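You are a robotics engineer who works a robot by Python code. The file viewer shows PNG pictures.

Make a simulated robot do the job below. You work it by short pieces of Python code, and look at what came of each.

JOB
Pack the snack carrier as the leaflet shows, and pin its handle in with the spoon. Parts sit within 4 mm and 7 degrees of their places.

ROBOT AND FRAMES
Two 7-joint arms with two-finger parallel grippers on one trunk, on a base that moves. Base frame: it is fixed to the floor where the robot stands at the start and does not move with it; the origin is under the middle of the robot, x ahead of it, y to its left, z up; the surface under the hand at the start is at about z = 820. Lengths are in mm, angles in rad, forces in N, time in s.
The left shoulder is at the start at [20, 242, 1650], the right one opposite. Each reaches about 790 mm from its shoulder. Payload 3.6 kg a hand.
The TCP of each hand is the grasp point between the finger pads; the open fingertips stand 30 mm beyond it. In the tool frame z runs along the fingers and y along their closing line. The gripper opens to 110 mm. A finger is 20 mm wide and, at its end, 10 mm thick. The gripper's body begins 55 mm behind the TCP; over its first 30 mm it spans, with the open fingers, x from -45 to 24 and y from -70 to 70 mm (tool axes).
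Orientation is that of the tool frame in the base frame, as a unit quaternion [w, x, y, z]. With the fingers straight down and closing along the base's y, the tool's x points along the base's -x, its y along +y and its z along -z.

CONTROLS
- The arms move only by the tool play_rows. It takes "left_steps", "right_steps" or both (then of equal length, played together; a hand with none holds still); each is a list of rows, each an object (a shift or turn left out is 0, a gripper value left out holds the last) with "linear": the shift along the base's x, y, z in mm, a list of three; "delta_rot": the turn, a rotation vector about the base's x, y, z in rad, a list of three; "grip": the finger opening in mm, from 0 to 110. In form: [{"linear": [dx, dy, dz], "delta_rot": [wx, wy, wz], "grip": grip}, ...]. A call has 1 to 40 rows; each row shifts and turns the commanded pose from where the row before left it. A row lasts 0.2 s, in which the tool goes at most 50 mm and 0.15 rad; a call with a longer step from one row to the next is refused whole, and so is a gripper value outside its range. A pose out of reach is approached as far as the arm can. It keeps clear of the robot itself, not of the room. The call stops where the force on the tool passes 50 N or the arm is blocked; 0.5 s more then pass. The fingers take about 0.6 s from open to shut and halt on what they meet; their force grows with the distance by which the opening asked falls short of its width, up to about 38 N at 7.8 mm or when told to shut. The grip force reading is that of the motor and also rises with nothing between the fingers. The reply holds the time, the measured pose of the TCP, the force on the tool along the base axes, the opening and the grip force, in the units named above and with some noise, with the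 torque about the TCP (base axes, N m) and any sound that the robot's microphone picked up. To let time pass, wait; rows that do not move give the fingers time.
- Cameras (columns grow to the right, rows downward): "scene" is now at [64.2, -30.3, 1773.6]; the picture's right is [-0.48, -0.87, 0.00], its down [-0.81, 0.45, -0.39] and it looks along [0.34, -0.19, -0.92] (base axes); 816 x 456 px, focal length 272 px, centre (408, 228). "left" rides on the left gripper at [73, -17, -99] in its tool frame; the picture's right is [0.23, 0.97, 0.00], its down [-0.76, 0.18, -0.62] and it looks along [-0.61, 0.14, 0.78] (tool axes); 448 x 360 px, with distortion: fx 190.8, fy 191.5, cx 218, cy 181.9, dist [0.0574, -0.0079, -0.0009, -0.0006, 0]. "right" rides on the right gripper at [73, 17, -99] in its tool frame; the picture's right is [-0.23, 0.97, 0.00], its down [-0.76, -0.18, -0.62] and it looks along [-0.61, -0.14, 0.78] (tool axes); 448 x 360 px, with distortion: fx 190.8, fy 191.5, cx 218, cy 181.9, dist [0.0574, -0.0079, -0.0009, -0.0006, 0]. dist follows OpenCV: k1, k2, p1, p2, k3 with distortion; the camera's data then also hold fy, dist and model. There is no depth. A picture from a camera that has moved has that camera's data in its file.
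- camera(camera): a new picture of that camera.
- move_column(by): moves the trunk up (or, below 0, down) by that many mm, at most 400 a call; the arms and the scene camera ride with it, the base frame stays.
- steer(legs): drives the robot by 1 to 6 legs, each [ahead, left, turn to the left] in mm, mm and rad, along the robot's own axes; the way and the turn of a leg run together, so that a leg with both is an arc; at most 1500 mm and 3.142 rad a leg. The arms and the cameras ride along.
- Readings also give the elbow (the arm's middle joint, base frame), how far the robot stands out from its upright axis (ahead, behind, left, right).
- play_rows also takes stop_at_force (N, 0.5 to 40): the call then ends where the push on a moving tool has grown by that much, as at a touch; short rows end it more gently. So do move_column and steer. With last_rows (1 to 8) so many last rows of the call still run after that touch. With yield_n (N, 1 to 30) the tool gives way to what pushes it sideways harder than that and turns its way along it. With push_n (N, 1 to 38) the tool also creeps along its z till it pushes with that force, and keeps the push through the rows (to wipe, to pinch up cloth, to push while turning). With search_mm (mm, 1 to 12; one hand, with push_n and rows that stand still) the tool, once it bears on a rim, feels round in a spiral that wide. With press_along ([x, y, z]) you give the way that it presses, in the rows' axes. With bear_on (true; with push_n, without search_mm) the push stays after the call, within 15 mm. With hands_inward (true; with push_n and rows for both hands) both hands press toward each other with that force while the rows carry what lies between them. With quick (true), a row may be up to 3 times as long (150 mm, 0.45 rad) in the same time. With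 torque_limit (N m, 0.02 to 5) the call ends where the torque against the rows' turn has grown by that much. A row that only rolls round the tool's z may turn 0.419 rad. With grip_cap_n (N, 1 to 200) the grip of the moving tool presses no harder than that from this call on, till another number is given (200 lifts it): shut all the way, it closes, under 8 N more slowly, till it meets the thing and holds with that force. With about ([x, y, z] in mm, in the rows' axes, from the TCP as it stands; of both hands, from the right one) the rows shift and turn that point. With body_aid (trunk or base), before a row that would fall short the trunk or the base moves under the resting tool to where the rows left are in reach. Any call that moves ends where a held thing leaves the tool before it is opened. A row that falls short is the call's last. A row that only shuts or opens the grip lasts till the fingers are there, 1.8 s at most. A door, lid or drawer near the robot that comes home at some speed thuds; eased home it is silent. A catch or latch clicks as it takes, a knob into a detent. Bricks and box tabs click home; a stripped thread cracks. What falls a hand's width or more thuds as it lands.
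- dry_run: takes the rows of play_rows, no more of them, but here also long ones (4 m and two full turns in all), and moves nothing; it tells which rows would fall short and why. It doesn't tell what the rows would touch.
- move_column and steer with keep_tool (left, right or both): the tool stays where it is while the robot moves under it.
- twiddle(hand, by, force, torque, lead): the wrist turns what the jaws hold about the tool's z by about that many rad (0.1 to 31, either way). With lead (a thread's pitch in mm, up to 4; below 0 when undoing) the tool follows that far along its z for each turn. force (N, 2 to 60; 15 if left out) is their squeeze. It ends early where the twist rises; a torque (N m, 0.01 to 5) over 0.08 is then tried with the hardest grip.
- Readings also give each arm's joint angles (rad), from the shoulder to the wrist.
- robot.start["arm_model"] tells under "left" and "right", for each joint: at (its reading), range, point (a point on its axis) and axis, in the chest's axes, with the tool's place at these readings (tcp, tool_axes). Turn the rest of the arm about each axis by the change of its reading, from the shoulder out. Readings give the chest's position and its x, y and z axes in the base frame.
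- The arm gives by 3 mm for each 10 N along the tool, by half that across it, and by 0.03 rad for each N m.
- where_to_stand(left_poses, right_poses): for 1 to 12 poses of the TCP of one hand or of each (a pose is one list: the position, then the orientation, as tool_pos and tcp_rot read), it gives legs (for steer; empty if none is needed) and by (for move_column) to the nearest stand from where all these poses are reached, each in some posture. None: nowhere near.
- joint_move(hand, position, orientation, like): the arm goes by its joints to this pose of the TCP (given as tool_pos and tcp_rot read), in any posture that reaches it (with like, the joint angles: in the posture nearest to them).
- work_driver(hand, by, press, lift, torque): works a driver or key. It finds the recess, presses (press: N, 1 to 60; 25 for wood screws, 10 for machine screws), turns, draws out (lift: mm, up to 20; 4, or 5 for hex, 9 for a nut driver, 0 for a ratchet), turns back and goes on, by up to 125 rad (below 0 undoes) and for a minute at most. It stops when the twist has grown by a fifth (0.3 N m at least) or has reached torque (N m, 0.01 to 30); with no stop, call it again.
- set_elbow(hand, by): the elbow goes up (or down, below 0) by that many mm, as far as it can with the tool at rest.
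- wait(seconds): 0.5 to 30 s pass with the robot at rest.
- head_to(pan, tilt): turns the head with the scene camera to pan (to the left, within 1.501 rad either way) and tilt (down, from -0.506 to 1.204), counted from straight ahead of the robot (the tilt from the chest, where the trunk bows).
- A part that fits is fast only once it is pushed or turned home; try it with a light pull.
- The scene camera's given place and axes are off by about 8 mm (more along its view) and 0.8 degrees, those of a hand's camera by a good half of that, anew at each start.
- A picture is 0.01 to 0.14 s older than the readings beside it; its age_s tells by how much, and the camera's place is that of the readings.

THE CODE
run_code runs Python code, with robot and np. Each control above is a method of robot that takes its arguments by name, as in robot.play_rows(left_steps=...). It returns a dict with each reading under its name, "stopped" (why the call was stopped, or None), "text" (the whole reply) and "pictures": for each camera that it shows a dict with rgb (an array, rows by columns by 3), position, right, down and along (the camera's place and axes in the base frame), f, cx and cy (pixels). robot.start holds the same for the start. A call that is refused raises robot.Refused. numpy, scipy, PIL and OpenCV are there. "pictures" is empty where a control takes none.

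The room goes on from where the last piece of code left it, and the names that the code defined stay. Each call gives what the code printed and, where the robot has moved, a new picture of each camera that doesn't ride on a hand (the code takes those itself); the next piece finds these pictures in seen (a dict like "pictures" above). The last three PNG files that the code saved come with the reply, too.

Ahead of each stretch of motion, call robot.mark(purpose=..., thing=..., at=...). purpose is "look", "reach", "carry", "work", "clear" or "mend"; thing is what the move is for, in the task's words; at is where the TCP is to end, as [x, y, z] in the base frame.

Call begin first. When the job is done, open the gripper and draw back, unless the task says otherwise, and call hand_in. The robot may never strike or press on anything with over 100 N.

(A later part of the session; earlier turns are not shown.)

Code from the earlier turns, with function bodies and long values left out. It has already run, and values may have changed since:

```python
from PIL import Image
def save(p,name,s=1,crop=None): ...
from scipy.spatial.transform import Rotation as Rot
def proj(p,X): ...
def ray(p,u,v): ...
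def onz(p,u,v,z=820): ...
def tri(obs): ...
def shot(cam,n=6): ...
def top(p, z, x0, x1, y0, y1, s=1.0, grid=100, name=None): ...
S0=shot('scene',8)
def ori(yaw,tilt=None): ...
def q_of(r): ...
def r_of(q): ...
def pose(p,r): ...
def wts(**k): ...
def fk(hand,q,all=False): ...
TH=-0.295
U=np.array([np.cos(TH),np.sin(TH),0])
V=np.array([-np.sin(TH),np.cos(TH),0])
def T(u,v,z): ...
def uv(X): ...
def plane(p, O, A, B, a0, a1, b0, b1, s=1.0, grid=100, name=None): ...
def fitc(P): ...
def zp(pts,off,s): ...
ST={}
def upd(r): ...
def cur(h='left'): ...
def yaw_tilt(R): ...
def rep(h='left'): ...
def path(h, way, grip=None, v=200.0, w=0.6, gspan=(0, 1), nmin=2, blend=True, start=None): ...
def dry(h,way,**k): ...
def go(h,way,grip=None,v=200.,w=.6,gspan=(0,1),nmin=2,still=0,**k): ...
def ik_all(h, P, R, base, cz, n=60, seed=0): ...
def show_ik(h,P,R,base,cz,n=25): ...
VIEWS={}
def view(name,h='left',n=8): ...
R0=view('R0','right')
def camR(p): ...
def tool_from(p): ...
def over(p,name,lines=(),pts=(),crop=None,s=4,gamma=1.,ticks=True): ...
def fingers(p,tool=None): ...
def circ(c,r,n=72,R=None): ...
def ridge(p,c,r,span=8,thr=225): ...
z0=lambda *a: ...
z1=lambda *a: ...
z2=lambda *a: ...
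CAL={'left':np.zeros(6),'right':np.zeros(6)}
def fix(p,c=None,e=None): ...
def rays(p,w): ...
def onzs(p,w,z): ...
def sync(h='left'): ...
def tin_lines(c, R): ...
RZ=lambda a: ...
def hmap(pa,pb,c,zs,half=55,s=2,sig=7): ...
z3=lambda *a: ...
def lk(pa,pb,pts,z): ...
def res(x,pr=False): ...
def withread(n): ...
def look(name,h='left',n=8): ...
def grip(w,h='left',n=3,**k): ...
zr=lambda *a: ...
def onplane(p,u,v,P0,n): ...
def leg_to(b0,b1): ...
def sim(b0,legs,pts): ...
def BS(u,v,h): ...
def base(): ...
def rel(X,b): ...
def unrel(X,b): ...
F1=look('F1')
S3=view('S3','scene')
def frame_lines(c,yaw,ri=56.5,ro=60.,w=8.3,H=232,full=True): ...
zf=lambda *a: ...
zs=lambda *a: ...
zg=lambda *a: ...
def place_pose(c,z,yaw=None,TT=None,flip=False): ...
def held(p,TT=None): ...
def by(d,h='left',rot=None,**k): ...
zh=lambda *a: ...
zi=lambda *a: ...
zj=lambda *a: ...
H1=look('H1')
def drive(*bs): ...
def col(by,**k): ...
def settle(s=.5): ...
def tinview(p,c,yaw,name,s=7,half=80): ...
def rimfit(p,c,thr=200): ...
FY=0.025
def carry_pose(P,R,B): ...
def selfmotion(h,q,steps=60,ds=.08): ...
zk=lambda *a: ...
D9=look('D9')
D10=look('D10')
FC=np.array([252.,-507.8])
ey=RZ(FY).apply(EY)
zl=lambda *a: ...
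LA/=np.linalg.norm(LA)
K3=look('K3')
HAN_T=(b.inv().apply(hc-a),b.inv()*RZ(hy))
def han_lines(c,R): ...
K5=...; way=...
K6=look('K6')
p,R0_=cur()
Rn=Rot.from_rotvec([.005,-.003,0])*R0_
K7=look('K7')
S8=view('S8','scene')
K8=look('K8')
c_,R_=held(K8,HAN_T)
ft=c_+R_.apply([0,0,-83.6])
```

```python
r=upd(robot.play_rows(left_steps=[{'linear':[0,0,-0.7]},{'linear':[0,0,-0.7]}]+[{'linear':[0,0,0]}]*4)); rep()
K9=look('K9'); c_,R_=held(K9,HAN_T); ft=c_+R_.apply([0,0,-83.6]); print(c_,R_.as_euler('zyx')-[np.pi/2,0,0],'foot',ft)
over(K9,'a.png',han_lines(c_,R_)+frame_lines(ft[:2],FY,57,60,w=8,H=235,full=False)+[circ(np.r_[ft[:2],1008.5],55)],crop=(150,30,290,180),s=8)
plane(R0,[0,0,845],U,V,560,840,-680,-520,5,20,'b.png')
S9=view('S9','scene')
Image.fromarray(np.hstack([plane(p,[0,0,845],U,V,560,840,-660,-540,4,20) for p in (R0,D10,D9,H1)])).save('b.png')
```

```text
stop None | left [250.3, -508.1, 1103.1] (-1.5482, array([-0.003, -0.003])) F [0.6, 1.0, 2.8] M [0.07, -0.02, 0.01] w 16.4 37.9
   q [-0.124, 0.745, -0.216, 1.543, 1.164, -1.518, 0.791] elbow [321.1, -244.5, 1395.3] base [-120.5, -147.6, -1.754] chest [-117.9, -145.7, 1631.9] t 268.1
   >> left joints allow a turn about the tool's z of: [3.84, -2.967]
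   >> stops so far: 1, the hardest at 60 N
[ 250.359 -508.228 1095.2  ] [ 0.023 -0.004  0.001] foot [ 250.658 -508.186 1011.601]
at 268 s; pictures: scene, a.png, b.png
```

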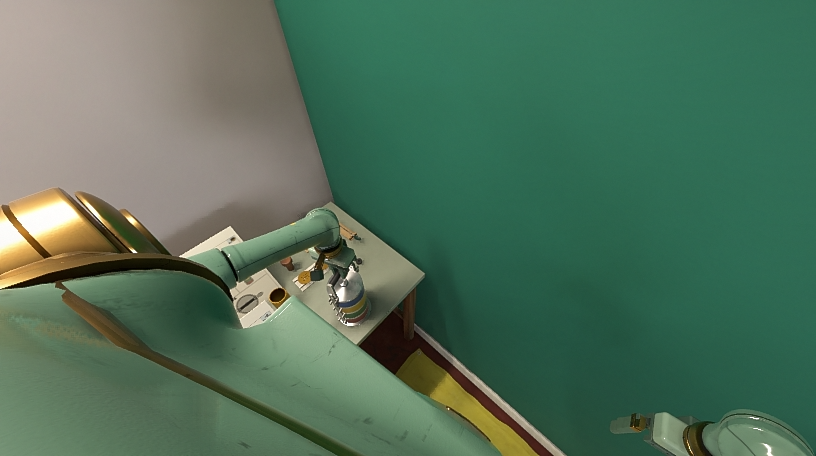

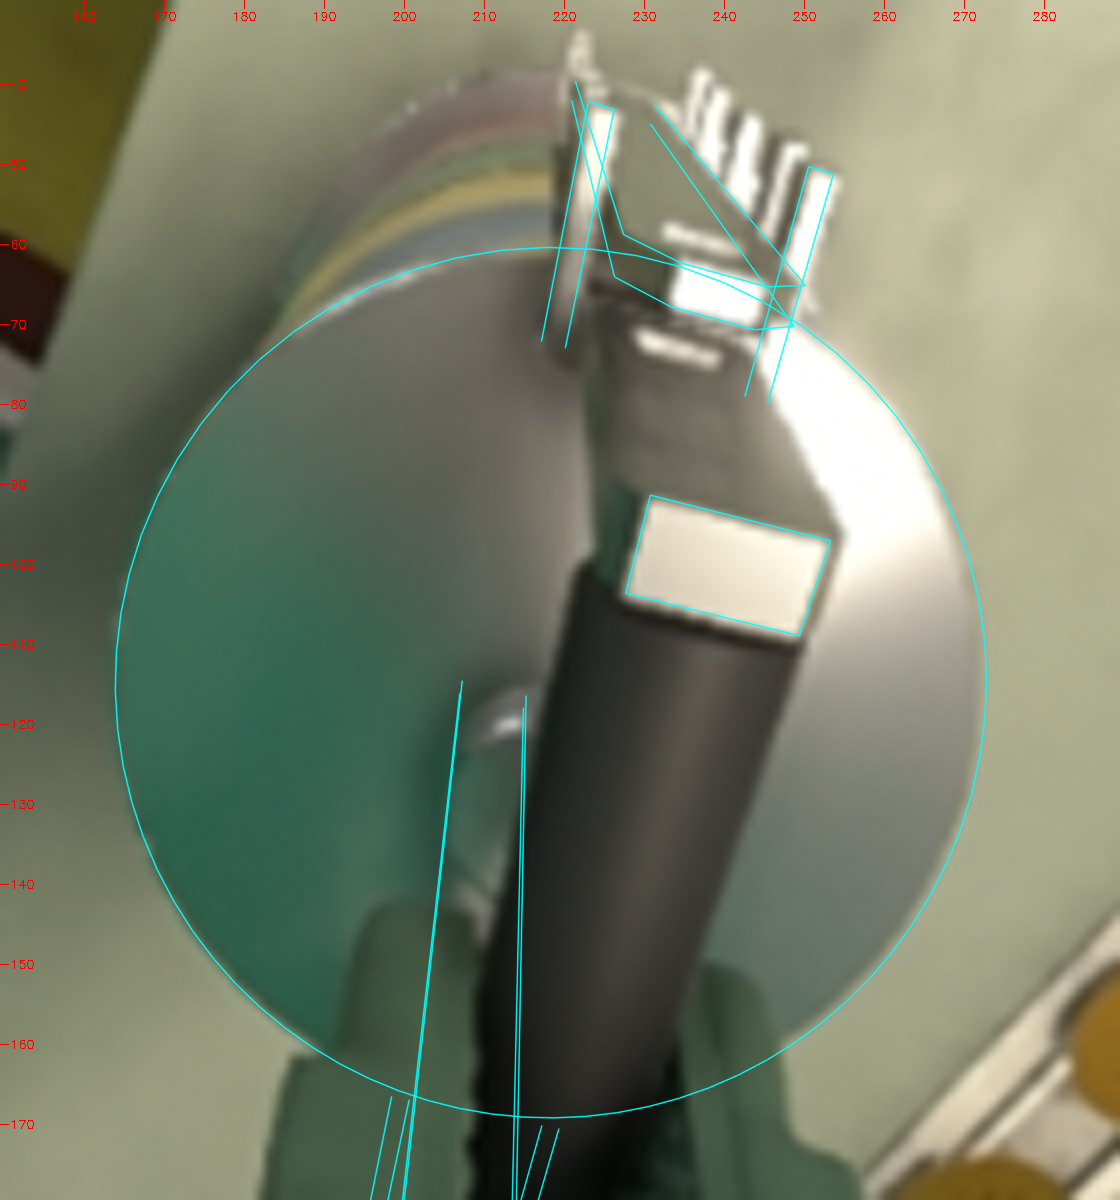

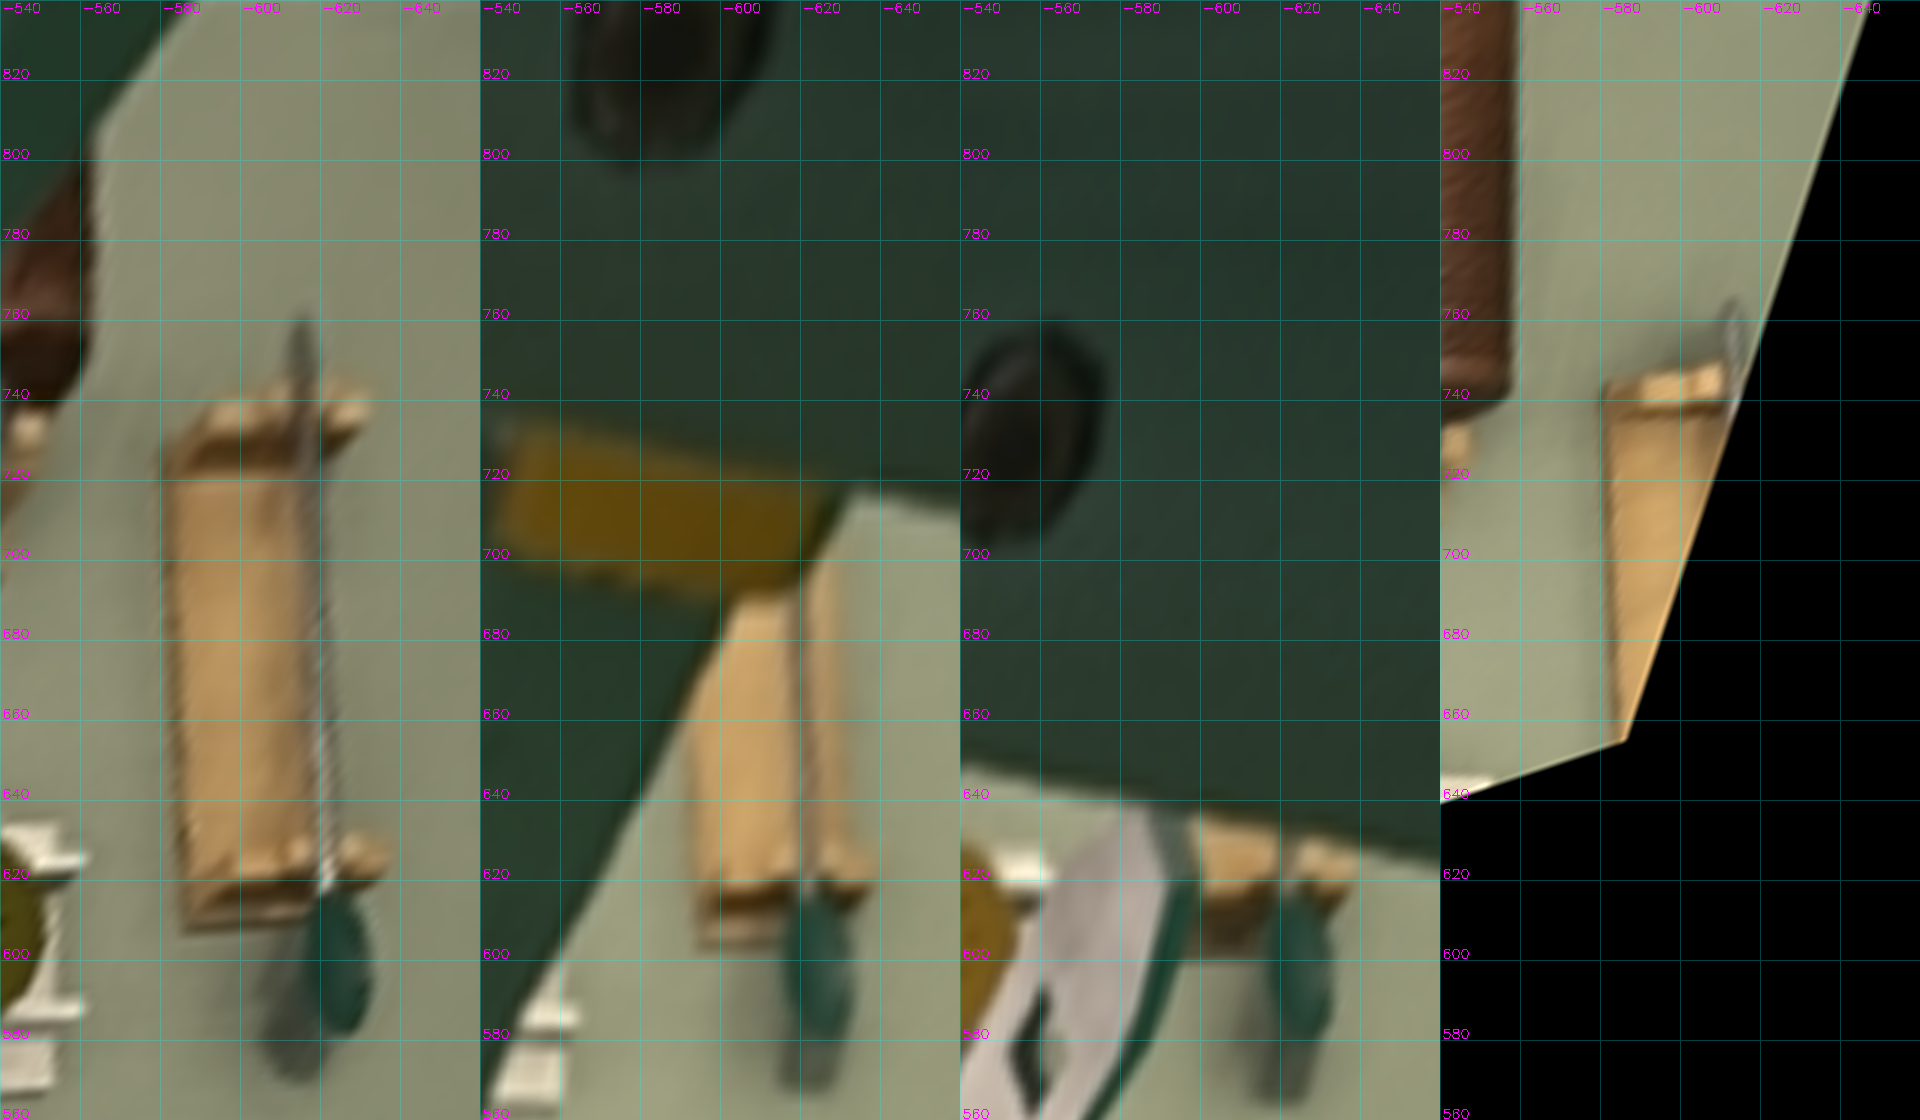

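```python
robot.mark(purpose='clear',thing='handle',at=[251,-508,1165])
r=upd(robot.play_rows(left_steps=[{'linear':[0,0,0.6]},{'grip':36},{'linear':[0,0,0]}])); rep()
by([0,0,62],v=120,still=2)
K10=look('K10'); over(K10,'a.png',han_lines(np.array([251,-508,1094.5]),RZ(FY+np.pi/2))+frame_lines([251,-508],FY,57,60,w=8,H=235,full=False)+[circ([251,-508,1009],55)],crop=(160,30,280,195),s=7)
for nm,p,w in(('S0',S0,[(521.5,119),(583,0)]),('S3',S3,[(243,0),(308,176)]),('S9',S9,[(281,0),(330,195)])):
    print(nm,uv(p['position']),[ (lambda d:round(float((d@V)/(d@U)),4))(ray(p,*x)) for x in w])
print('skirting',[uv(onz(F1,a/3,b/3,0)).round() for a,b in[(150,5),(545,262)]],[uv(onz(F1,a/3,b/3,90)).round() for a,b in[(105,3),(540,282)]],'table corner',uv(onz(F1,464/3,458/3,820)))
def leaf(p,s=9): return plane(p,T(638,0,820),LA,V,0,95,-235,-105,s,0)
Image.fromarray(np.vstack([leaf(H1),leaf(K3)])).save('b.png')
Image.fromarray(np.vstack([leaf(F1),leaf(K5)])).save('c.png')
```

```text
stop None | left [251.5, -507.9, 1104.1] (-1.5482, array([-0.003, -0.003])) F [-0.4, -0.4, 0.0] M [-0.02, 0.01, 0.0] w 35.6 0.1
   q [-0.126, 0.745, -0.216, 1.539, 1.162, -1.515, 0.787] elbow [321.1, -244.5, 1395.3] base [-120.5, -147.6, -1.754] chest [-117.8, -145.9, 1631.9] t 269.0
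   >> left joints allow a turn about the tool's z of: [3.84, -2.967]
   >> stops so far: 1, the hardest at 60 N
stop None | left [251.8, -508.2, 1165.3] (-1.5482, array([-0.003, -0.003])) F [0.5, 0.0, -0.6] M [0.0, 0.05, 0.04] w 35.6 0.0
   q [-0.18, 0.871, -0.162, 1.752, 1.314, -1.662, 0.951] elbow [351.3, -241.8, 1424.3] base [-120.5, -147.6, -1.754] chest [-117.7, -146.0, 1631.9] t 270.5
   >> left joints allow a turn about the tool's z of: [4.014, -2.793]
   >> stops so far: 1, the hardest at 60 N
S0 [  70.236  -10.326 1773.6  ] [-0.8686, -0.8727]
S3 [ -35.63  -265.216 1788.4  ] [-0.5003, -0.4979]
S9 [ -16.359 -246.087 1774.1  ] [-0.5553, -0.5154]
skirting [array([-432., -707.,    0.]), array([ 258., -708.,    0.])] [array([-438., -717.,   90.]), array([ 267., -722.,   90.])] table corner [ 287.111 -695.035  820.   ]
at 271 s; pictures: scene, a.png, b.png, c.png
```

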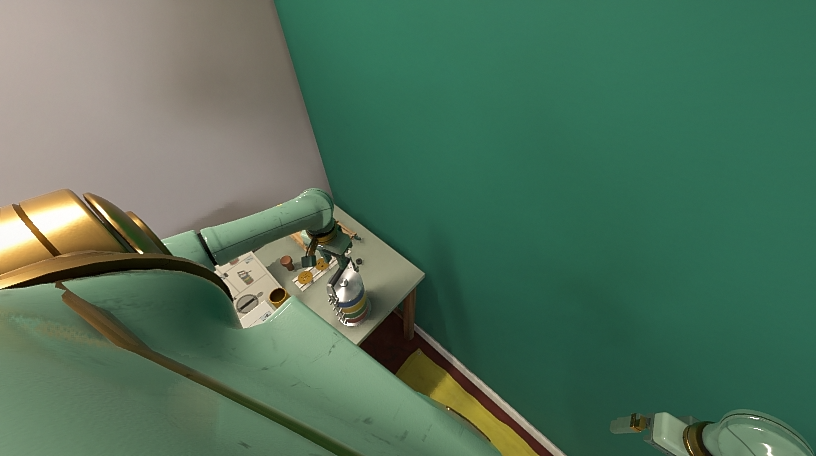

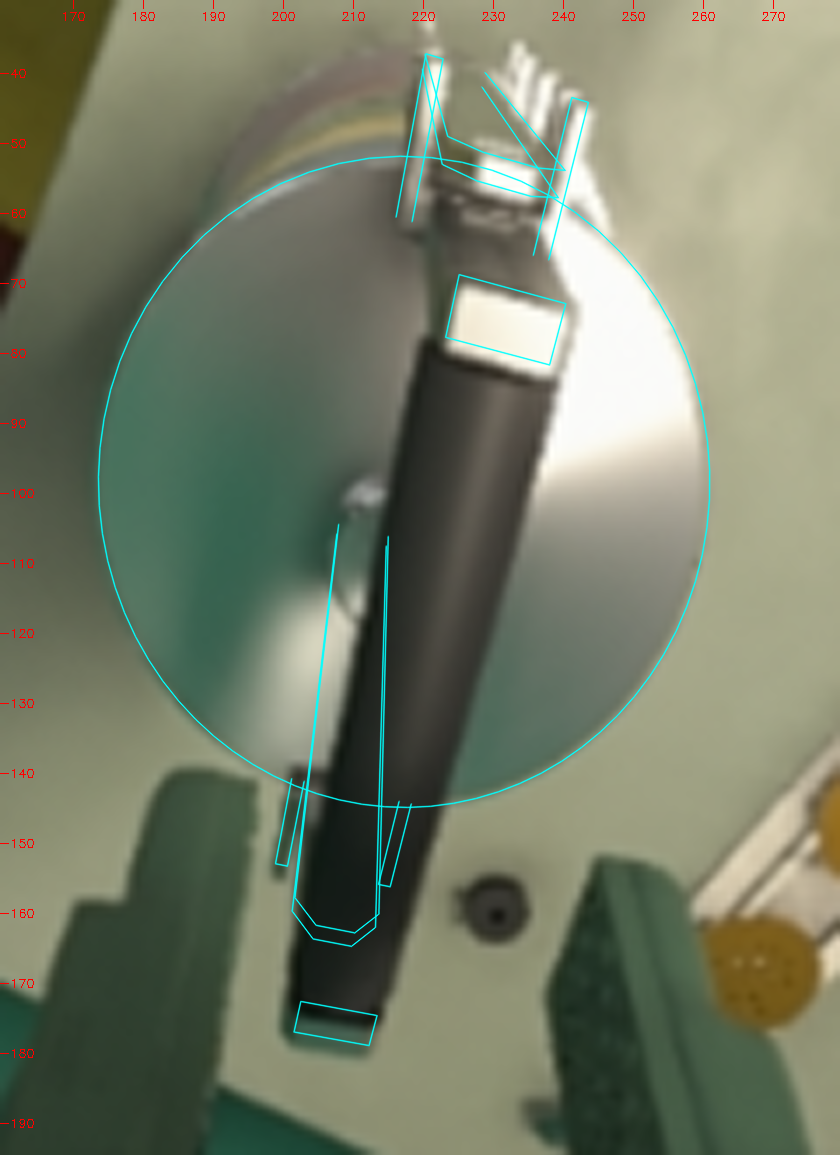

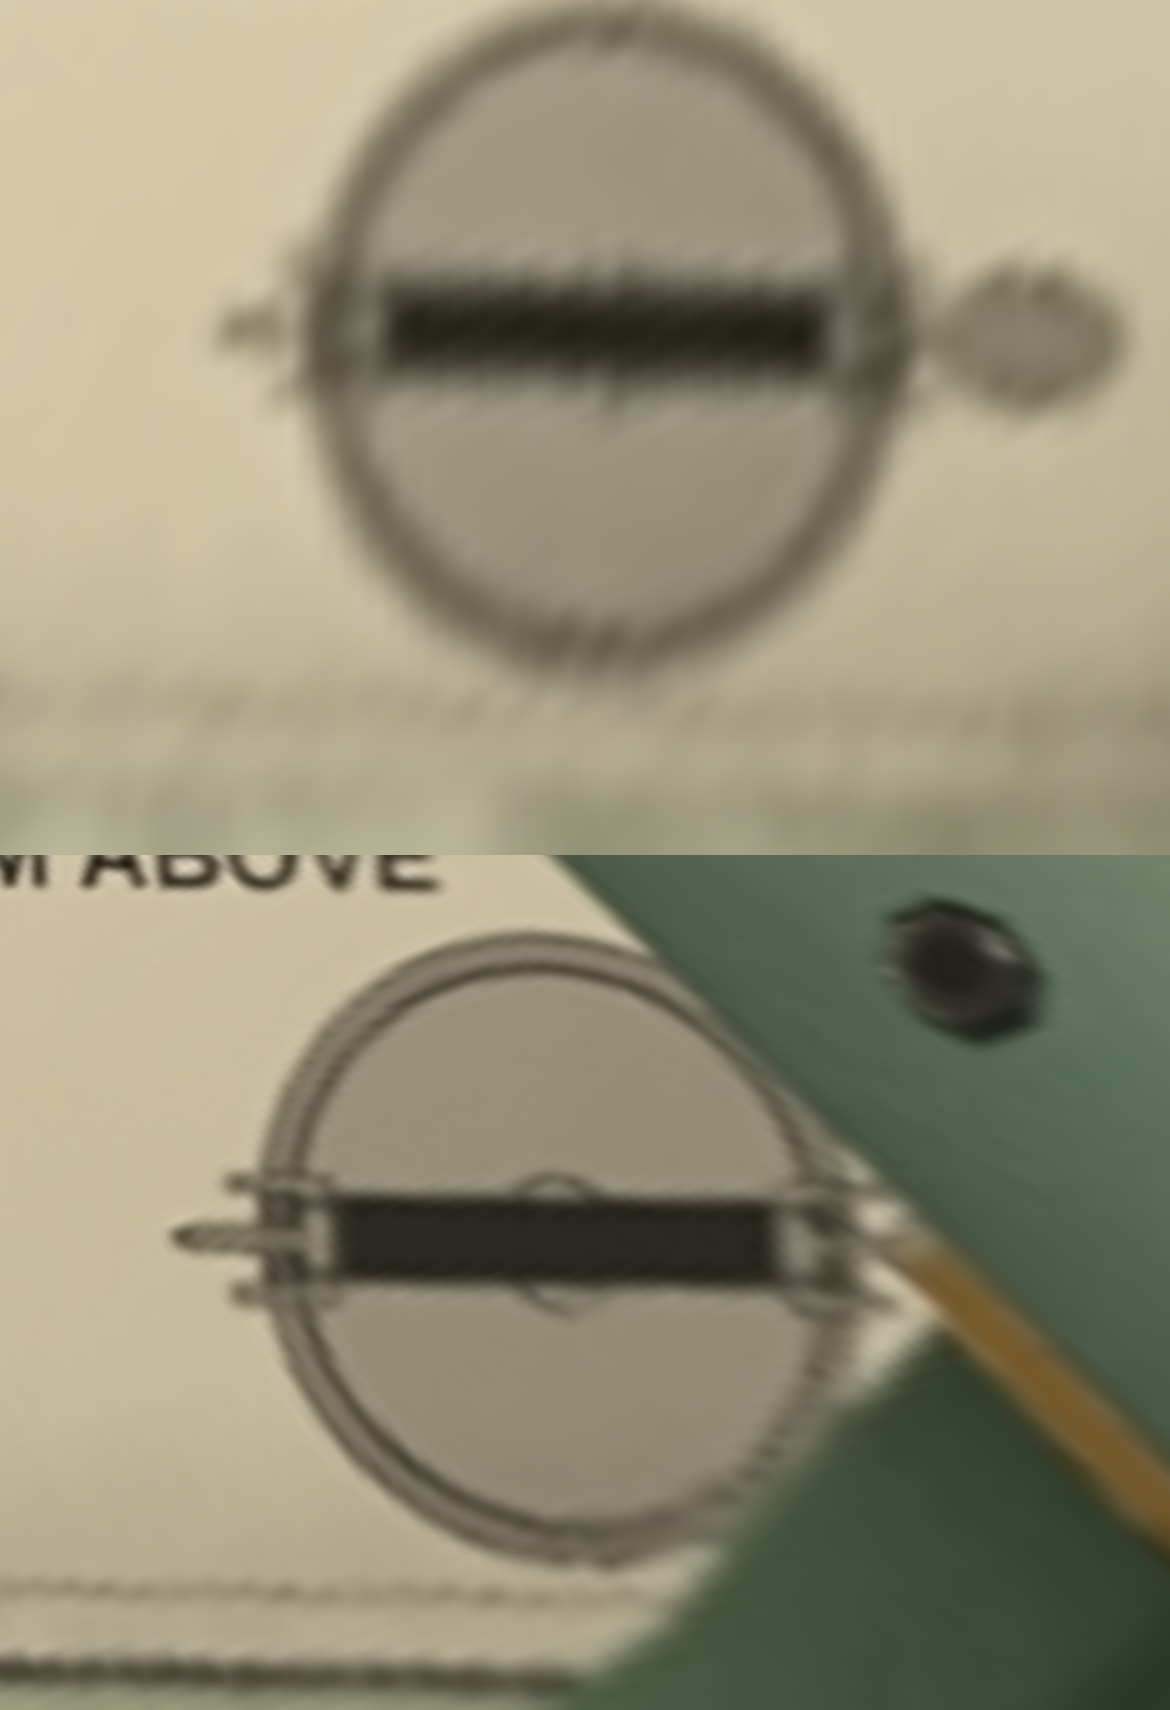

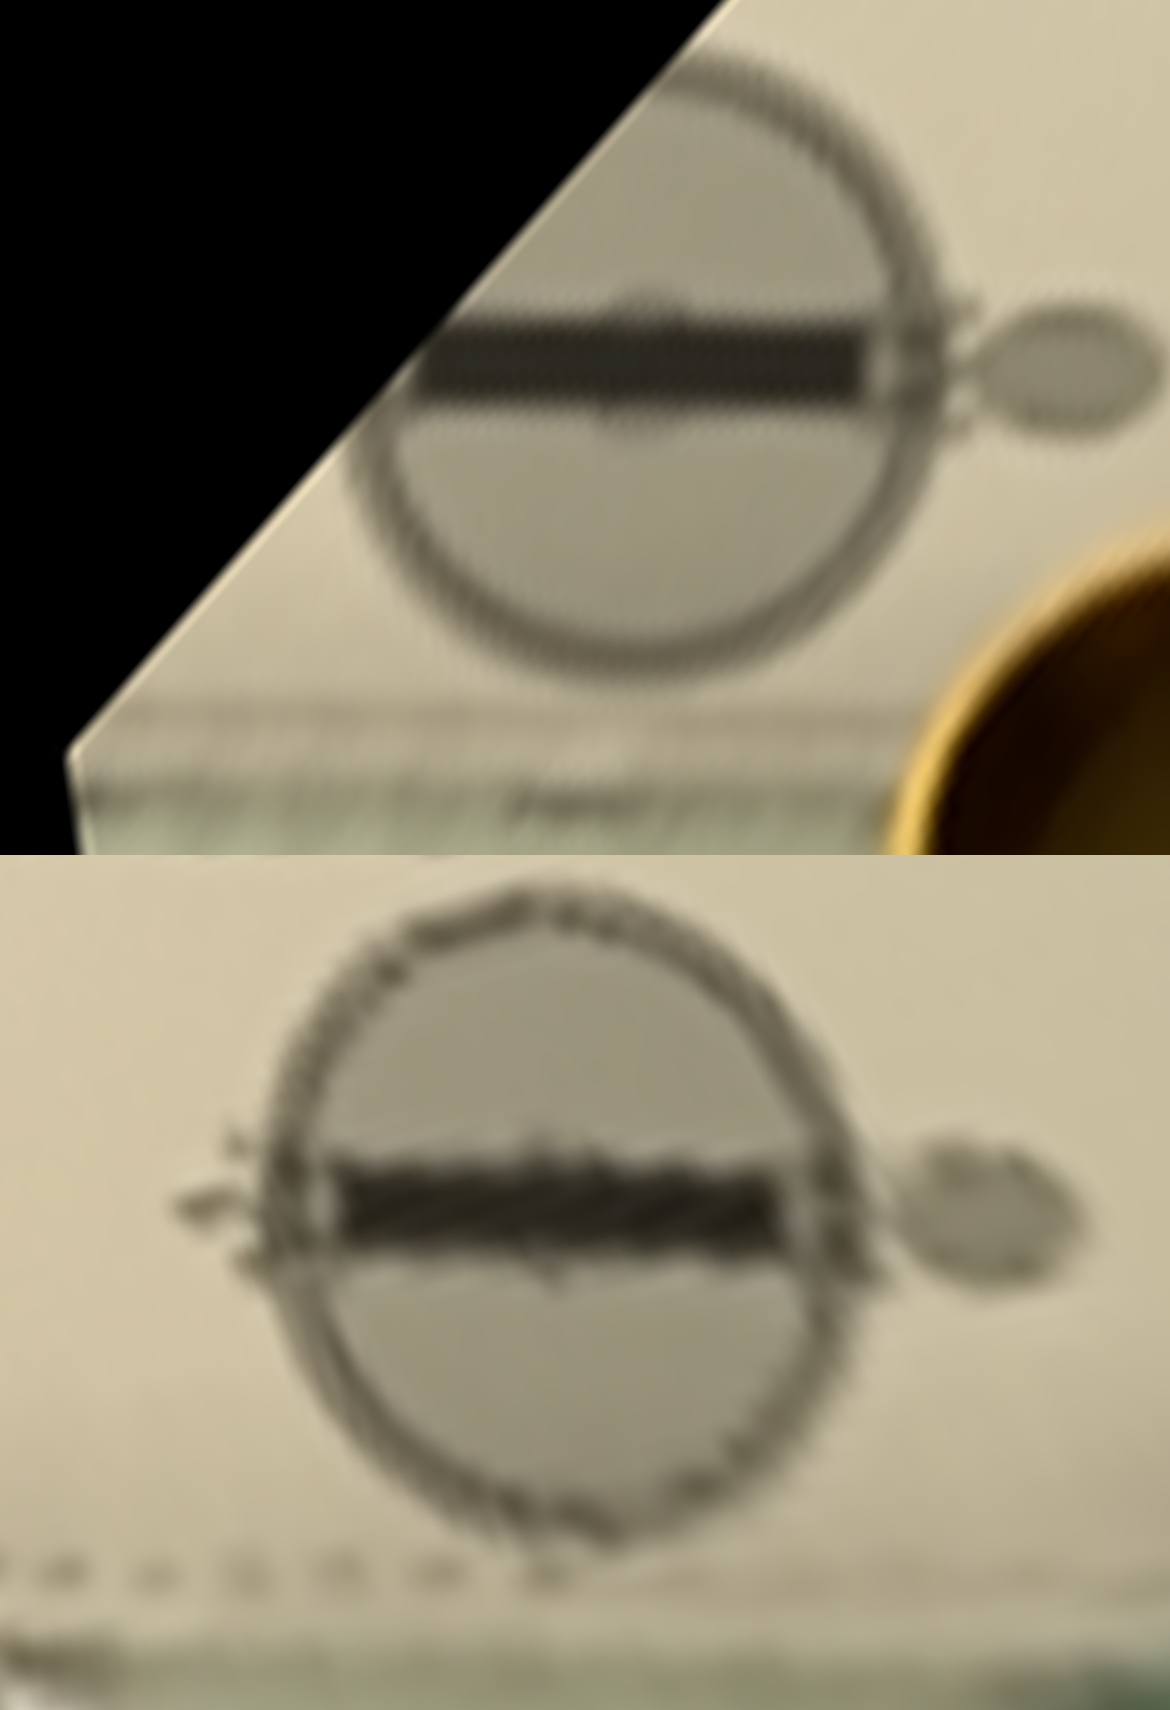

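```python
BP=BS(70,-325,-1.4)
def horiz(az,pitch):
    z=np.array([np.cos(az)*np.cos(pitch),np.sin(az)*np.cos(pitch),-np.sin(pitch)]); y=np.array([np.sin(az),-np.cos(az),0]); x=np.cross(y,z)
    return Rot.from_matrix(np.c_[x,y,z])
def camat(h,P,R):
    p=dict(VIEWS['R0' if h=='right' else 'L0']); p['tool']=(np.array(P,float),R); return fix(p)
FC=np.array([251.2,-508.1]); HF=np.r_[FC,1037.5]-60*ey; HN=np.r_[FC,1037.5]+46*ey
RO=horiz(-.15,.15); PO=np.array([160,-630,975.])
q=camat('right',PO,RO); print('cam',q['position'],proj(q,HF),proj(q,HN),proj(q,HN+34*ey),proj(q,HF-170*ey))
for nm,X in dict(wrist=[0,0,-190],railR=[0,70,-70],railL=[0,-70,-70],tip=[0,0,30]).items(): print(nm,uv(PO+RO.apply(X)),PO+RO.apply(X))
for cz in(1460,1350): show_ik('right',PO,RO,BP,cz,30)
print('left')
show_ik('left',T(597,-623,862),ori(TH+.06-np.pi),BP,1350)
show_ik('left',HF-178*ey+[0,0,20],ori(-1.546),BP,1460)
show_ik('left',HF-30*ey+[0,0,20],ori(-1.546),BP,1460)
print(rel(PO,BP),rel(ST['right_tool_pos'],base()),ST['right_joint angles'])
```

```text
cam [  70.846 -633.82  1063.684] [97.345 60.14 ] [-44.329 101.319] [-91.354 114.872] [318.773 -17.127]
wrist [ 150.359 -583.412 1003.393] [ -25.757 -601.926 1003.393]
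railR [ 277.881 -635.533  985.461] [  81.103 -688.871  985.461]
railL [ 257.652 -497.002  985.461] [ 102.024 -550.443  985.461]
tip [ 365.606 -551.981  970.517] [ 189.33  -634.433  970.517]
18 solutions
  q [ 0.08 -0.11 -0.6   1.01  2.07 -0.76  1.24] elbow [-205. -430. 1153.] uv [ -71. -471. 1153.]
  q [-0.02 -0.34 -0.13  1.01  1.67 -1.09  1.35] elbow [-151. -397. 1165.] uv [ -29. -423. 1165.]
  q [-0.02 -0.4  -0.02  1.    1.59 -1.16  1.35] elbow [-138. -394. 1171.] uv [ -17. -417. 1171.]
  q [ 0.39  0.11 -1.36  1.01 -0.06  0.47 -2.9 ] elbow [-246. -517. 1171.] uv [ -85. -566. 1171.]
  q [ 0.73  0.06 -2.06  1.01 -1.72 -0.74 -0.04] elbow [-222. -587. 1216.] uv [ -42. -626. 1216.]
22 solutions
  q [-0.02 -0.03 -0.64  1.56  1.48 -0.73  1.95] elbow [-234. -404. 1036.] uv [-107. -454. 1036.]
  q [-0.19 -0.4  -0.22  1.56  1.37 -1.22  1.86] elbow [-141. -343. 1063.] uv [ -35. -369. 1063.]
  q [-0.19 -0.4  -0.22  1.56 -2.44  1.22 -1.95] elbow [-141. -343. 1063.] uv [ -35. -369. 1063.]
  q [ 0.47  0.29 -1.37  1.56  0.38  0.03 -3.  ] elbow [-300. -545. 1077.] uv [-128. -608. 1077.]
  q [ 0.81  0.29 -1.82  1.56 -1.35 -0.42 -0.72] elbow [-285. -616. 1131.] uv [ -94. -673. 1131.]
left
24 solutions
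  q [ 0.65  0.05  0.32  0.81  0.38 -1.74 -1.71] elbow [ 274. -512. 1117.] uv [ 411. -410. 1117.]
  q [ 0.64  0.26 -0.21  0.81  0.86 -1.71 -1.49] elbow [ 323. -497. 1122.] uv [ 454. -381. 1122.]
  q [ 0.66  0.32 -0.37  0.81  0.99 -1.67 -1.44] elbow [ 337. -495. 1128.] uv [ 467. -376. 1128.]
  q [ 0.74  0.45 -0.76  0.81  1.26 -1.55 -1.36] elbow [ 365. -497. 1148.] uv [ 494. -370. 1148.]
22 solutions
  q [ 0.42 -0.04 -0.05  1.46  0.9  -2.41  0.83] elbow [ 226. -465. 1186.] uv [ 351. -379. 1186.]
  q [ 0.45  0.11 -0.24  1.46  1.11 -2.38  0.99] elbow [ 270. -462. 1190.] uv [ 392. -364. 1190.]
  q [ 0.44 -0.26  0.21  1.46  0.53 -2.34  0.54] elbow [ 168. -475. 1196.] uv [ 299. -406. 1196.]
  q [ 0.49 -0.4   0.41  1.46  0.25 -2.22  0.31] elbow [ 132. -487. 1214.] uv [ 268. -428. 1214.]
  q [ 0.72  0.52 -0.92  1.46  1.49 -1.96  1.18] elbow [ 380. -484. 1258.] uv [ 504. -353. 1258.]
24 solutions
  q [-0.02  0.07 -0.08  2.06  1.26 -2.75  1.16] elbow [ 236. -328. 1146.] uv [ 321. -245. 1146.]
  q [-0.01 -0.26  0.14  2.06  0.83 -2.65  0.69] elbow [ 144. -346. 1155.] uv [ 239. -290. 1155.]
  q [ 0.02 -0.4   0.25  2.06  0.58 -2.52  0.42] elbow [ 106. -362. 1169.] uv [ 207. -315. 1169.]
  q [ 0.19  0.64 -0.59  2.06  1.46 -2.24  1.42] elbow [ 398. -350. 1208.] uv [ 483. -220. 1208.]
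[326.213 134.019 975.   ] [ 336.619 -330.912 1130.9  ] [0.361, 0.892, -0.937, 1.628, 1.283, -1.447, 1.042]
at 271 s; pictures: none, as the robot has not moved
```

```python
RO=horiz(.25,.25); PO=np.array([130,-596,1000.])
q=camat('right',PO,RO); print('cam',q['position'],proj(q,HF),proj(q,HN),proj(q,HN+34*ey),proj(q,HF-100*ey))
for nm,X in dict(wrist=[0,0,-190],railR=[0,70,-70],railL=[0,-70,-70],tip=[0,0,30]).items(): print(nm,uv(PO+RO.apply(X)),PO+RO.apply(X))
show_ik('right',PO,RO,BP,1455,30)
dz=ST['chest position'][2]-1455
Pr,Rr=carry_pose(PO+[0,0,dz],RO,BP); print(uv(Pr))
SP0=T(600,-600,985+dz); RS=ori(TH+.06-np.pi)
Pl,Rl=carry_pose(SP0,RS,BP); print(uv(Pl))
wr=[(Pr,Rr)]; wl=[(Pl,Rl)]
dry('right',wr); dry('left',wl)
sim(base(),[leg_to(base(),BP)],[tuple(rel(SP0,BP)[:2]),tuple(rel(PO,BP)[:2]),tuple(rel(PO+RO.apply([0,0,-190]),BP)[:2]),(0,0)])
```

```text
cam [  58.374 -631.938 1096.984] [204.263  39.726] [105.809  58.709] [79.164 63.314] [334.328   9.493]
wrist [ 140.242 -627.895 1047.007] [ -48.37  -641.545 1047.007]
railR [ 275.956 -627.478 1017.318] [  81.603 -680.604 1017.318]
railL [ 203.378 -507.76  1017.318] [  46.966 -544.956 1017.318]
tip [ 322.522 -517.389  992.578] [ 158.164 -588.809  992.578]
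15 solutions
  q [ 0.05 -0.09 -0.46  1.24  1.72 -1.33  1.79] elbow [-214. -426. 1145.] uv [ -81. -470. 1145.]
  q [-0.   -0.23 -0.25  1.24  1.6  -1.52  1.8 ] elbow [-181. -406. 1151.] uv [ -55. -441. 1151.]
  q [-0.02 -0.4   0.01  1.24  1.46 -1.74  1.79] elbow [-138. -393. 1165.] uv [ -18. -416. 1165.]
  q [-0.02 -0.4   0.01  1.24  1.46 -1.74  1.79] elbow [-138. -393. 1165.] uv [ -18. -416. 1165.]
  q [ 0.84  0.22 -1.97  1.24 -2.65 -0.54  0.59] elbow [-266. -619. 1237.] uv [ -74. -669. 1237.]
[  69.251 -449.773 1176.9  ]
[ 329.426 -617.932 1161.9  ]
18 every row is in reach
20 every row is in reach
end [ -27.514 -331.313   -1.4  ]
(np.float64(483.7439021899643), np.float64(350.02405216502825)) u 335.0 600.0 v -623.0 -600.0
(np.float64(287.6084951987827), np.float64(110.23424515648325)) u 73.0 298.0 v -532.0 -452.0
(np.float64(302.1741254752926), np.float64(-73.28198752272483)) u -107.0 140.0 v -628.0 -488.0
(0, 0) u -70.0 70.0 v -325.0 -180.0
at 271 s; pictures: scene
```

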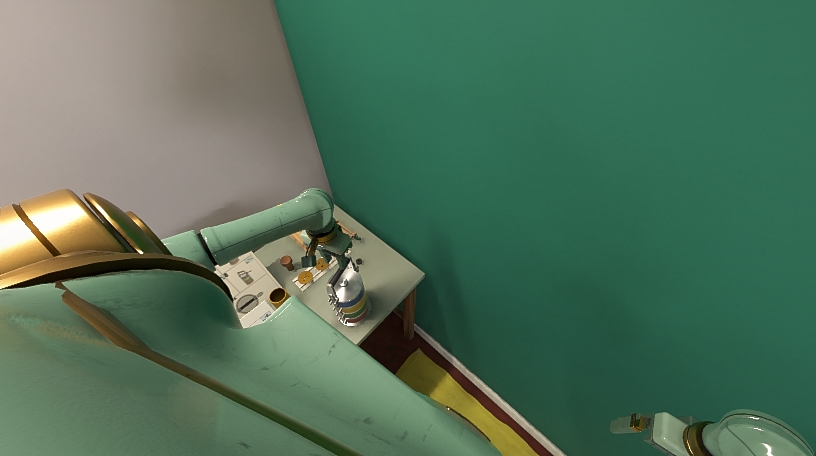

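```python
rep('left'); rep('right')
print(base(), BP, dz)
print(wr, wl)
print(ST.keys())
```

```text
stop None | left [251.8, -508.2, 1165.3] (-1.5482, array([-0.003, -0.003])) F [0.5, 0.0, -0.6] M [0.0, 0.05, 0.04] w 35.6 0.0
   q [-0.18, 0.871, -0.162, 1.752, 1.314, -1.662, 0.951] elbow [351.3, -241.8, 1424.3] base [-120.5, -147.6, -1.754] chest [-117.7, -146.0, 1631.9] t 270.5
   >> left joints allow a turn about the tool's z of: [4.014, -2.793]
   >> stops so far: 1, the hardest at 60 N
stop None | right [-507.2, -418.3, 1130.9] (-1.7549, array([0.   , 0.003])) F [0.2, 0.1, 0.0] M [-0.02, -0.01, -0.04] w 110.2 0.0
   q [0.361, 0.892, -0.937, 1.628, 1.283, -1.447, 1.042] elbow [-603.9, -172.1, 1434.6] base [-120.5, -147.6, -1.754] chest [-117.7, -146.0, 1631.9] t 270.5
   >> left joints allow a turn about the tool's z of: [4.014, -2.793]
   >> stops so far: 1, the hardest at 60 N
[-120.5   -147.6     -1.754] [ -27.514 -331.312   -1.4  ] 176.9000000000001
[(array([ -64.507, -450.478, 1176.9  ]), Rotation.from_matrix(array([[ 0.246, -0.104,  0.964],
                            [-0.026, -0.995, -0.101],
                            [ 0.969, -0.   , -0.247]])))] [(array([ 135.538, -687.016, 1161.9  ]), Rotation.from_matrix(array([[ 0.831, -0.556,  0.   ],
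                            [-0.556, -0.831, -0.   ],
                            [ 0.   ,  0.   , -1.   ]])))]
dict_keys(['stopped', 'text', 'time_s', 'left_tool_pos', 'left_tcp_rot', 'left_contact_force', 'left_wrist_torque', 'left_width', 'left_finger_force', 'left_joint angles', 'left_elbow', 'right_tool_pos', 'right_tcp_rot', 'right_contact_force', 'right_wrist_torque', 'right_width', 'right_finger_force', 'right_joint angles', 'right_elbow', 'trunk travel left (down, up)', 'robot x, y, heading', 'stands out', 'chest position', 'chest axes', 'head pan, tilt', "left joints allow a turn about the tool's z of", 'stopped in row 4 (left hand)', 'left_mean force', 'right_mean force', 'stopped in row 7 (left hand)', 'stopped in row 6 (left hand)', 'left hand out of reach, approached as far as the arm can', 'stopped in row 8 (left hand)', 'stops so far', 'stopped in row 1 (left hand)'])
at 271 s; pictures: none, as the robot has not moved
```

```python
b0=base(); leg=leg_to(b0,BP); print(leg)
Pl,Rl=wl[0]; Pr,Rr=wr[0]
pts=[rel(Pl,b0)[:2], rel(Pl+Rl.apply([0,70,0]),b0)[:2], rel(Pl+Rl.apply([110,0,0]),b0)[:2], rel(Pr,b0)[:2], rel(Pr+Rr.apply([0,0,-190]),b0)[:2]]
sim(b0,[leg],[np.round(p) for p in pts])
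rl=path('left',wl,grip=60); rr=path('right',wr,grip=30)
print(len(rl),len(rr))
n=max(len(rl),len(rr))
rl=path('left',wl,grip=60,nmin=n); rr=path('right',wr,grip=30,nmin=n)
print(len(rl),len(rr))
print(robot.dry_run(left_steps=rl,right_steps=rr)['text'])
show_ik('right',Pr,Rr,b0,1631.9)
show_ik('left',Pl,Rl,b0,1631.9)
```

```text
[184.09183234594593, 94.61686292449288, 0.3540000000000001]
end [ -27.514 -331.313   -1.4  ]
[484. 350.] u 335.0 600.0 v -623.0 -600.0
[548. 322.] u 315.0 604.0 v -692.0 -670.0
[527. 451.] u 440.0 710.0 v -649.0 -593.0
[288. 110.] u 73.0 298.0 v -533.0 -453.0
[302. -73.] u -107.0 140.0 v -628.0 -488.0
20 18
20 20
every row is in reach
12 solutions
  q [ 0.05 -0.09 -0.46  1.24  1.72 -1.33  1.79] elbow [-329. -171. 1322.] uv [-265. -259. 1322.]
  q [-0.   -0.23 -0.25  1.24  1.6  -1.52  1.8 ] elbow [-291. -165. 1328.] uv [-230. -242. 1328.]
  q [-0.02 -0.4   0.01  1.24  1.46 -1.74  1.79] elbow [-246. -167. 1342.] uv [-187. -232. 1342.]
  q [ 0.37  0.22 -1.17  1.24  2.26 -0.76  1.53] elbow [-425. -237. 1345.] uv [-338. -351. 1345.]
24 solutions
  q [ 0.57  0.03  0.38  1.02  0.43 -1.91 -1.7 ] elbow [  98. -401. 1382.] uv [ 210. -356. 1382.]
  q [ 0.53  0.28 -0.11  1.02  0.9  -1.88 -1.43] elbow [ 164. -401. 1386.] uv [ 274. -336. 1386.]
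  q [ 0.55  0.38 -0.3   1.03  1.05 -1.83 -1.36] elbow [ 186. -405. 1395.] uv [ 296. -334. 1395.]
  q [ 0.66  0.55 -0.71  1.02  1.31 -1.66 -1.27] elbow [ 223. -421. 1425.] uv [ 336. -338. 1425.]
at 271 s; pictures: scene
```

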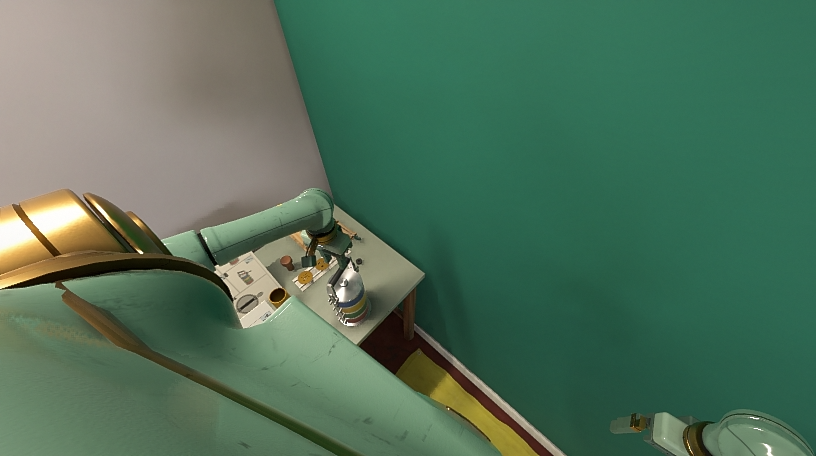

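```python
Pl2,Rl2=carry_pose(T(590,-582,1162),RS,BP)
wl=[(Pl2,Rl2)]
rl=path('left',wl,grip=60); rr=path('right',wr,grip=30); n=max(len(rl),len(rr))
rl=path('left',wl,grip=60,nmin=n); rr=path('right',wr,grip=30,nmin=n)
robot.mark(purpose='reach',thing='spoon',at=[float(a) for a in T(597,-623,865)])
r=upd(robot.play_rows(left_steps=rl,right_steps=rr)); rep('left'); rep('right')
print(ST['stands out'])
b0=base(); leg=leg_to(b0,BP)
sim(b0,[leg],[np.round(rel(np.array(ST[h+'_elbow']),b0)[:2]) for h in('left','right')])
```

```text
stop None | left [137.8, -666.1, 1161.5] (2.5531, array([0.004, 0.001])) F [-0.2, 0.2, 0.4] M [-0.02, -0.01, 0.02] w 59.7 0.2
   q [0.571, 0.559, -0.642, 1.141, 1.278, -1.712, -1.21] elbow [234.3, -401.6, 1411.3] base [-120.5, -147.6, -1.754] chest [-117.5, -146.1, 1632.4] t 275.5
   >> left joints allow a turn about the tool's z of: [1.745, -5.411]
   >> right joints allow a turn about the tool's z of: [1.92, -3.316]
   >> stops so far: 1, the hardest at 60 N
stop None | right [-64.5, -450.7, 1176.2] (3.05, array([ 0.963, -0.101])) F [-0.4, 0.1, 0.2] M [-0.01, 0.03, -0.03] w 30.4 0.2
   q [0.192, 0.098, -0.808, 1.223, 1.96, -1.028, 1.688] elbow [-386.7, -198.9, 1327.9] base [-120.5, -147.6, -1.754] chest [-117.5, -146.1, 1632.4] t 275.5
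   >> left joints allow a turn about the tool's z of: [1.745, -5.411]
   >> right joints allow a turn about the tool's z of: [1.92, -3.316]
   >> stops so far: 1, the hardest at 60 N
[527.0, 327.0, 467.0, 327.0]
end [ -27.514 -331.313   -1.4  ]
[185. 395.] u 344.0 506.0 v -322.0 -313.0
[  99. -252.] u -309.0 -111.0 v -527.0 -308.0
at 276 s; pictures: scene
```

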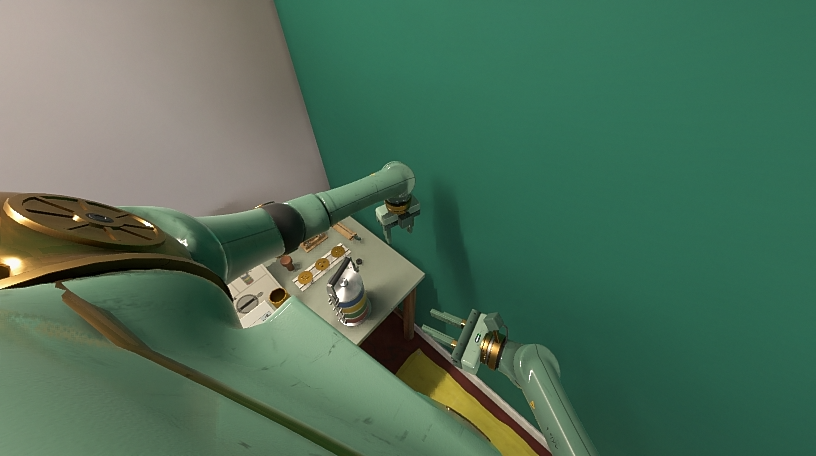

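```python
def joints_world(h,q=None,B=None,cz=None):
    q=np.array(ST[h+'_joint angles']) if q is None else q
    B=base() if B is None else B
    cz=ST['chest position'][2] if cz is None else cz
    p,M,pts,ax=fk(h,q,True)
    c0=rel(np.array(ST['chest position']),base())
    A=RZ(B[2])
    return np.array([A.apply(x+np.r_[c0[:2],0])+np.r_[B[:2],cz] for x in list(pts)+[p]])
for h in('left','right'):
    print(h); print(np.round([uv(x) for x in joints_world(h,B=BP)]))
print(ST['chest axes'])
```

```text
left
[[ 236. -261. 1631.]
 [ 296. -231. 1631.]
 [ 360. -247. 1564.]
 [ 506. -313. 1413.]
 [ 545. -394. 1379.]
 [ 588. -584. 1350.]
 [ 588. -583. 1295.]
 [ 588. -583. 1160.]]
right
[[ -75. -417. 1631.]
 [-135. -448. 1631.]
 [-136. -468. 1539.]
 [-108. -523. 1328.]
 [ -35. -558. 1275.]
 [ 140. -627. 1221.]
 [ 186. -600. 1208.]
 [ 298. -532. 1174.]]
[[-0.1798, -0.9837, -0.0001], [0.9837, -0.1798, -0.0002], [0.0001, -0.0001, 1.0]]
at 276 s; pictures: none, as the robot has not moved
```

```python
r=drive(BP); rep('right'); print(r['text'][:300])
print(uv(cur('left')[0]),uv(cur('right')[0]))
pl=look('sp1','left'); pr=look('sp1r','right')
```

```text
stop None | left [396.7, -727.6, 1161.2] (2.907, array([0.004, 0.004])) F [-0.9, 0.4, -0.6] M [-0.01, -0.01, 0.01] w 59.7 0.0
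   q [0.569, 0.56, -0.642, 1.141, 1.278, -1.712, -1.21] elbow [393.1, -445.3, 1415.8] base [-22.7, -327.4, -1.394] chest [-24.0, -330.9, 1631.9] t 278.5
   >> stops so far: 1, the hardest at 60 N
stop None | right [133.4, -595.8, 1176.4] (-2.8754, array([0.938, 0.239])) F [0.7, -0.4, -0.2] M [-0.04, 0.0, 0.04] w 30.4 0.0
   q [0.192, 0.096, -0.81, 1.222, 1.958, -1.028, 1.688] elbow [-255.4, -467.2, 1330.5] base [-22.7, -327.4, -1.394] chest [-24.0, -330.9, 1631.9] t 278.5
   >> stops so far: 1, the hardest at 60 N
time_s: 278.5
left_tool_pos: [396.7, -727.6, 1161.2]
left_tcp_rot: [-0.002, 0.993, -0.117, 0.002]
left_contact_force: [-0.9, 0.4, -0.6]
left_wrist_torque: [-0.01, -0.01, 0.01]
left_width: 59.7
left_finger_force: 0.0
left_joint angles: [0.569, 0.56, -0.642, 1.141, 1.278, -1.712, -1.21]
left_elbow: [3
[ 591.106 -580.833 1161.2  ] [ 300.86  -531.278 1176.4  ]
at 279 s; pictures: scene
```

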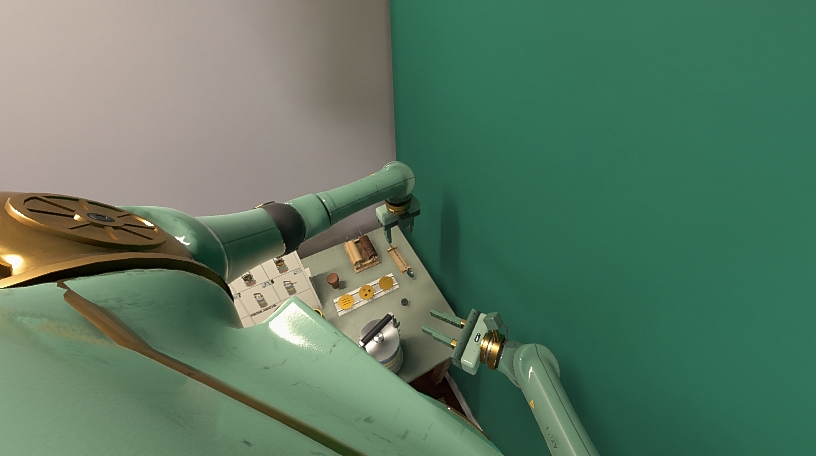

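```python
over(pl,'a.png',lines=[[T(580,-624,844),T(764,-614,844)],[T(300,-695,820),T(600,-695,820),T(880,-695,820)]],s=3)
over(pr,'b.png',pts=[HF,HN],s=3)
plane(pl,[0,0,844],U,V,540,800,-700,-540,4,20,'c.png')
print(HF,HN,FC,CAL)
```

```text
[ 252.7   -568.081 1037.5  ] [ 250.05  -462.114 1037.5  ] [ 251.2 -508.1] {'left': array([-0.085, -1.55 ,  1.796, -0.005,  0.008, -0.001]), 'right': array([0., 0., 0., 0., 0., 0.])}
at 279 s; pictures: a.png, b.png, c.png
```

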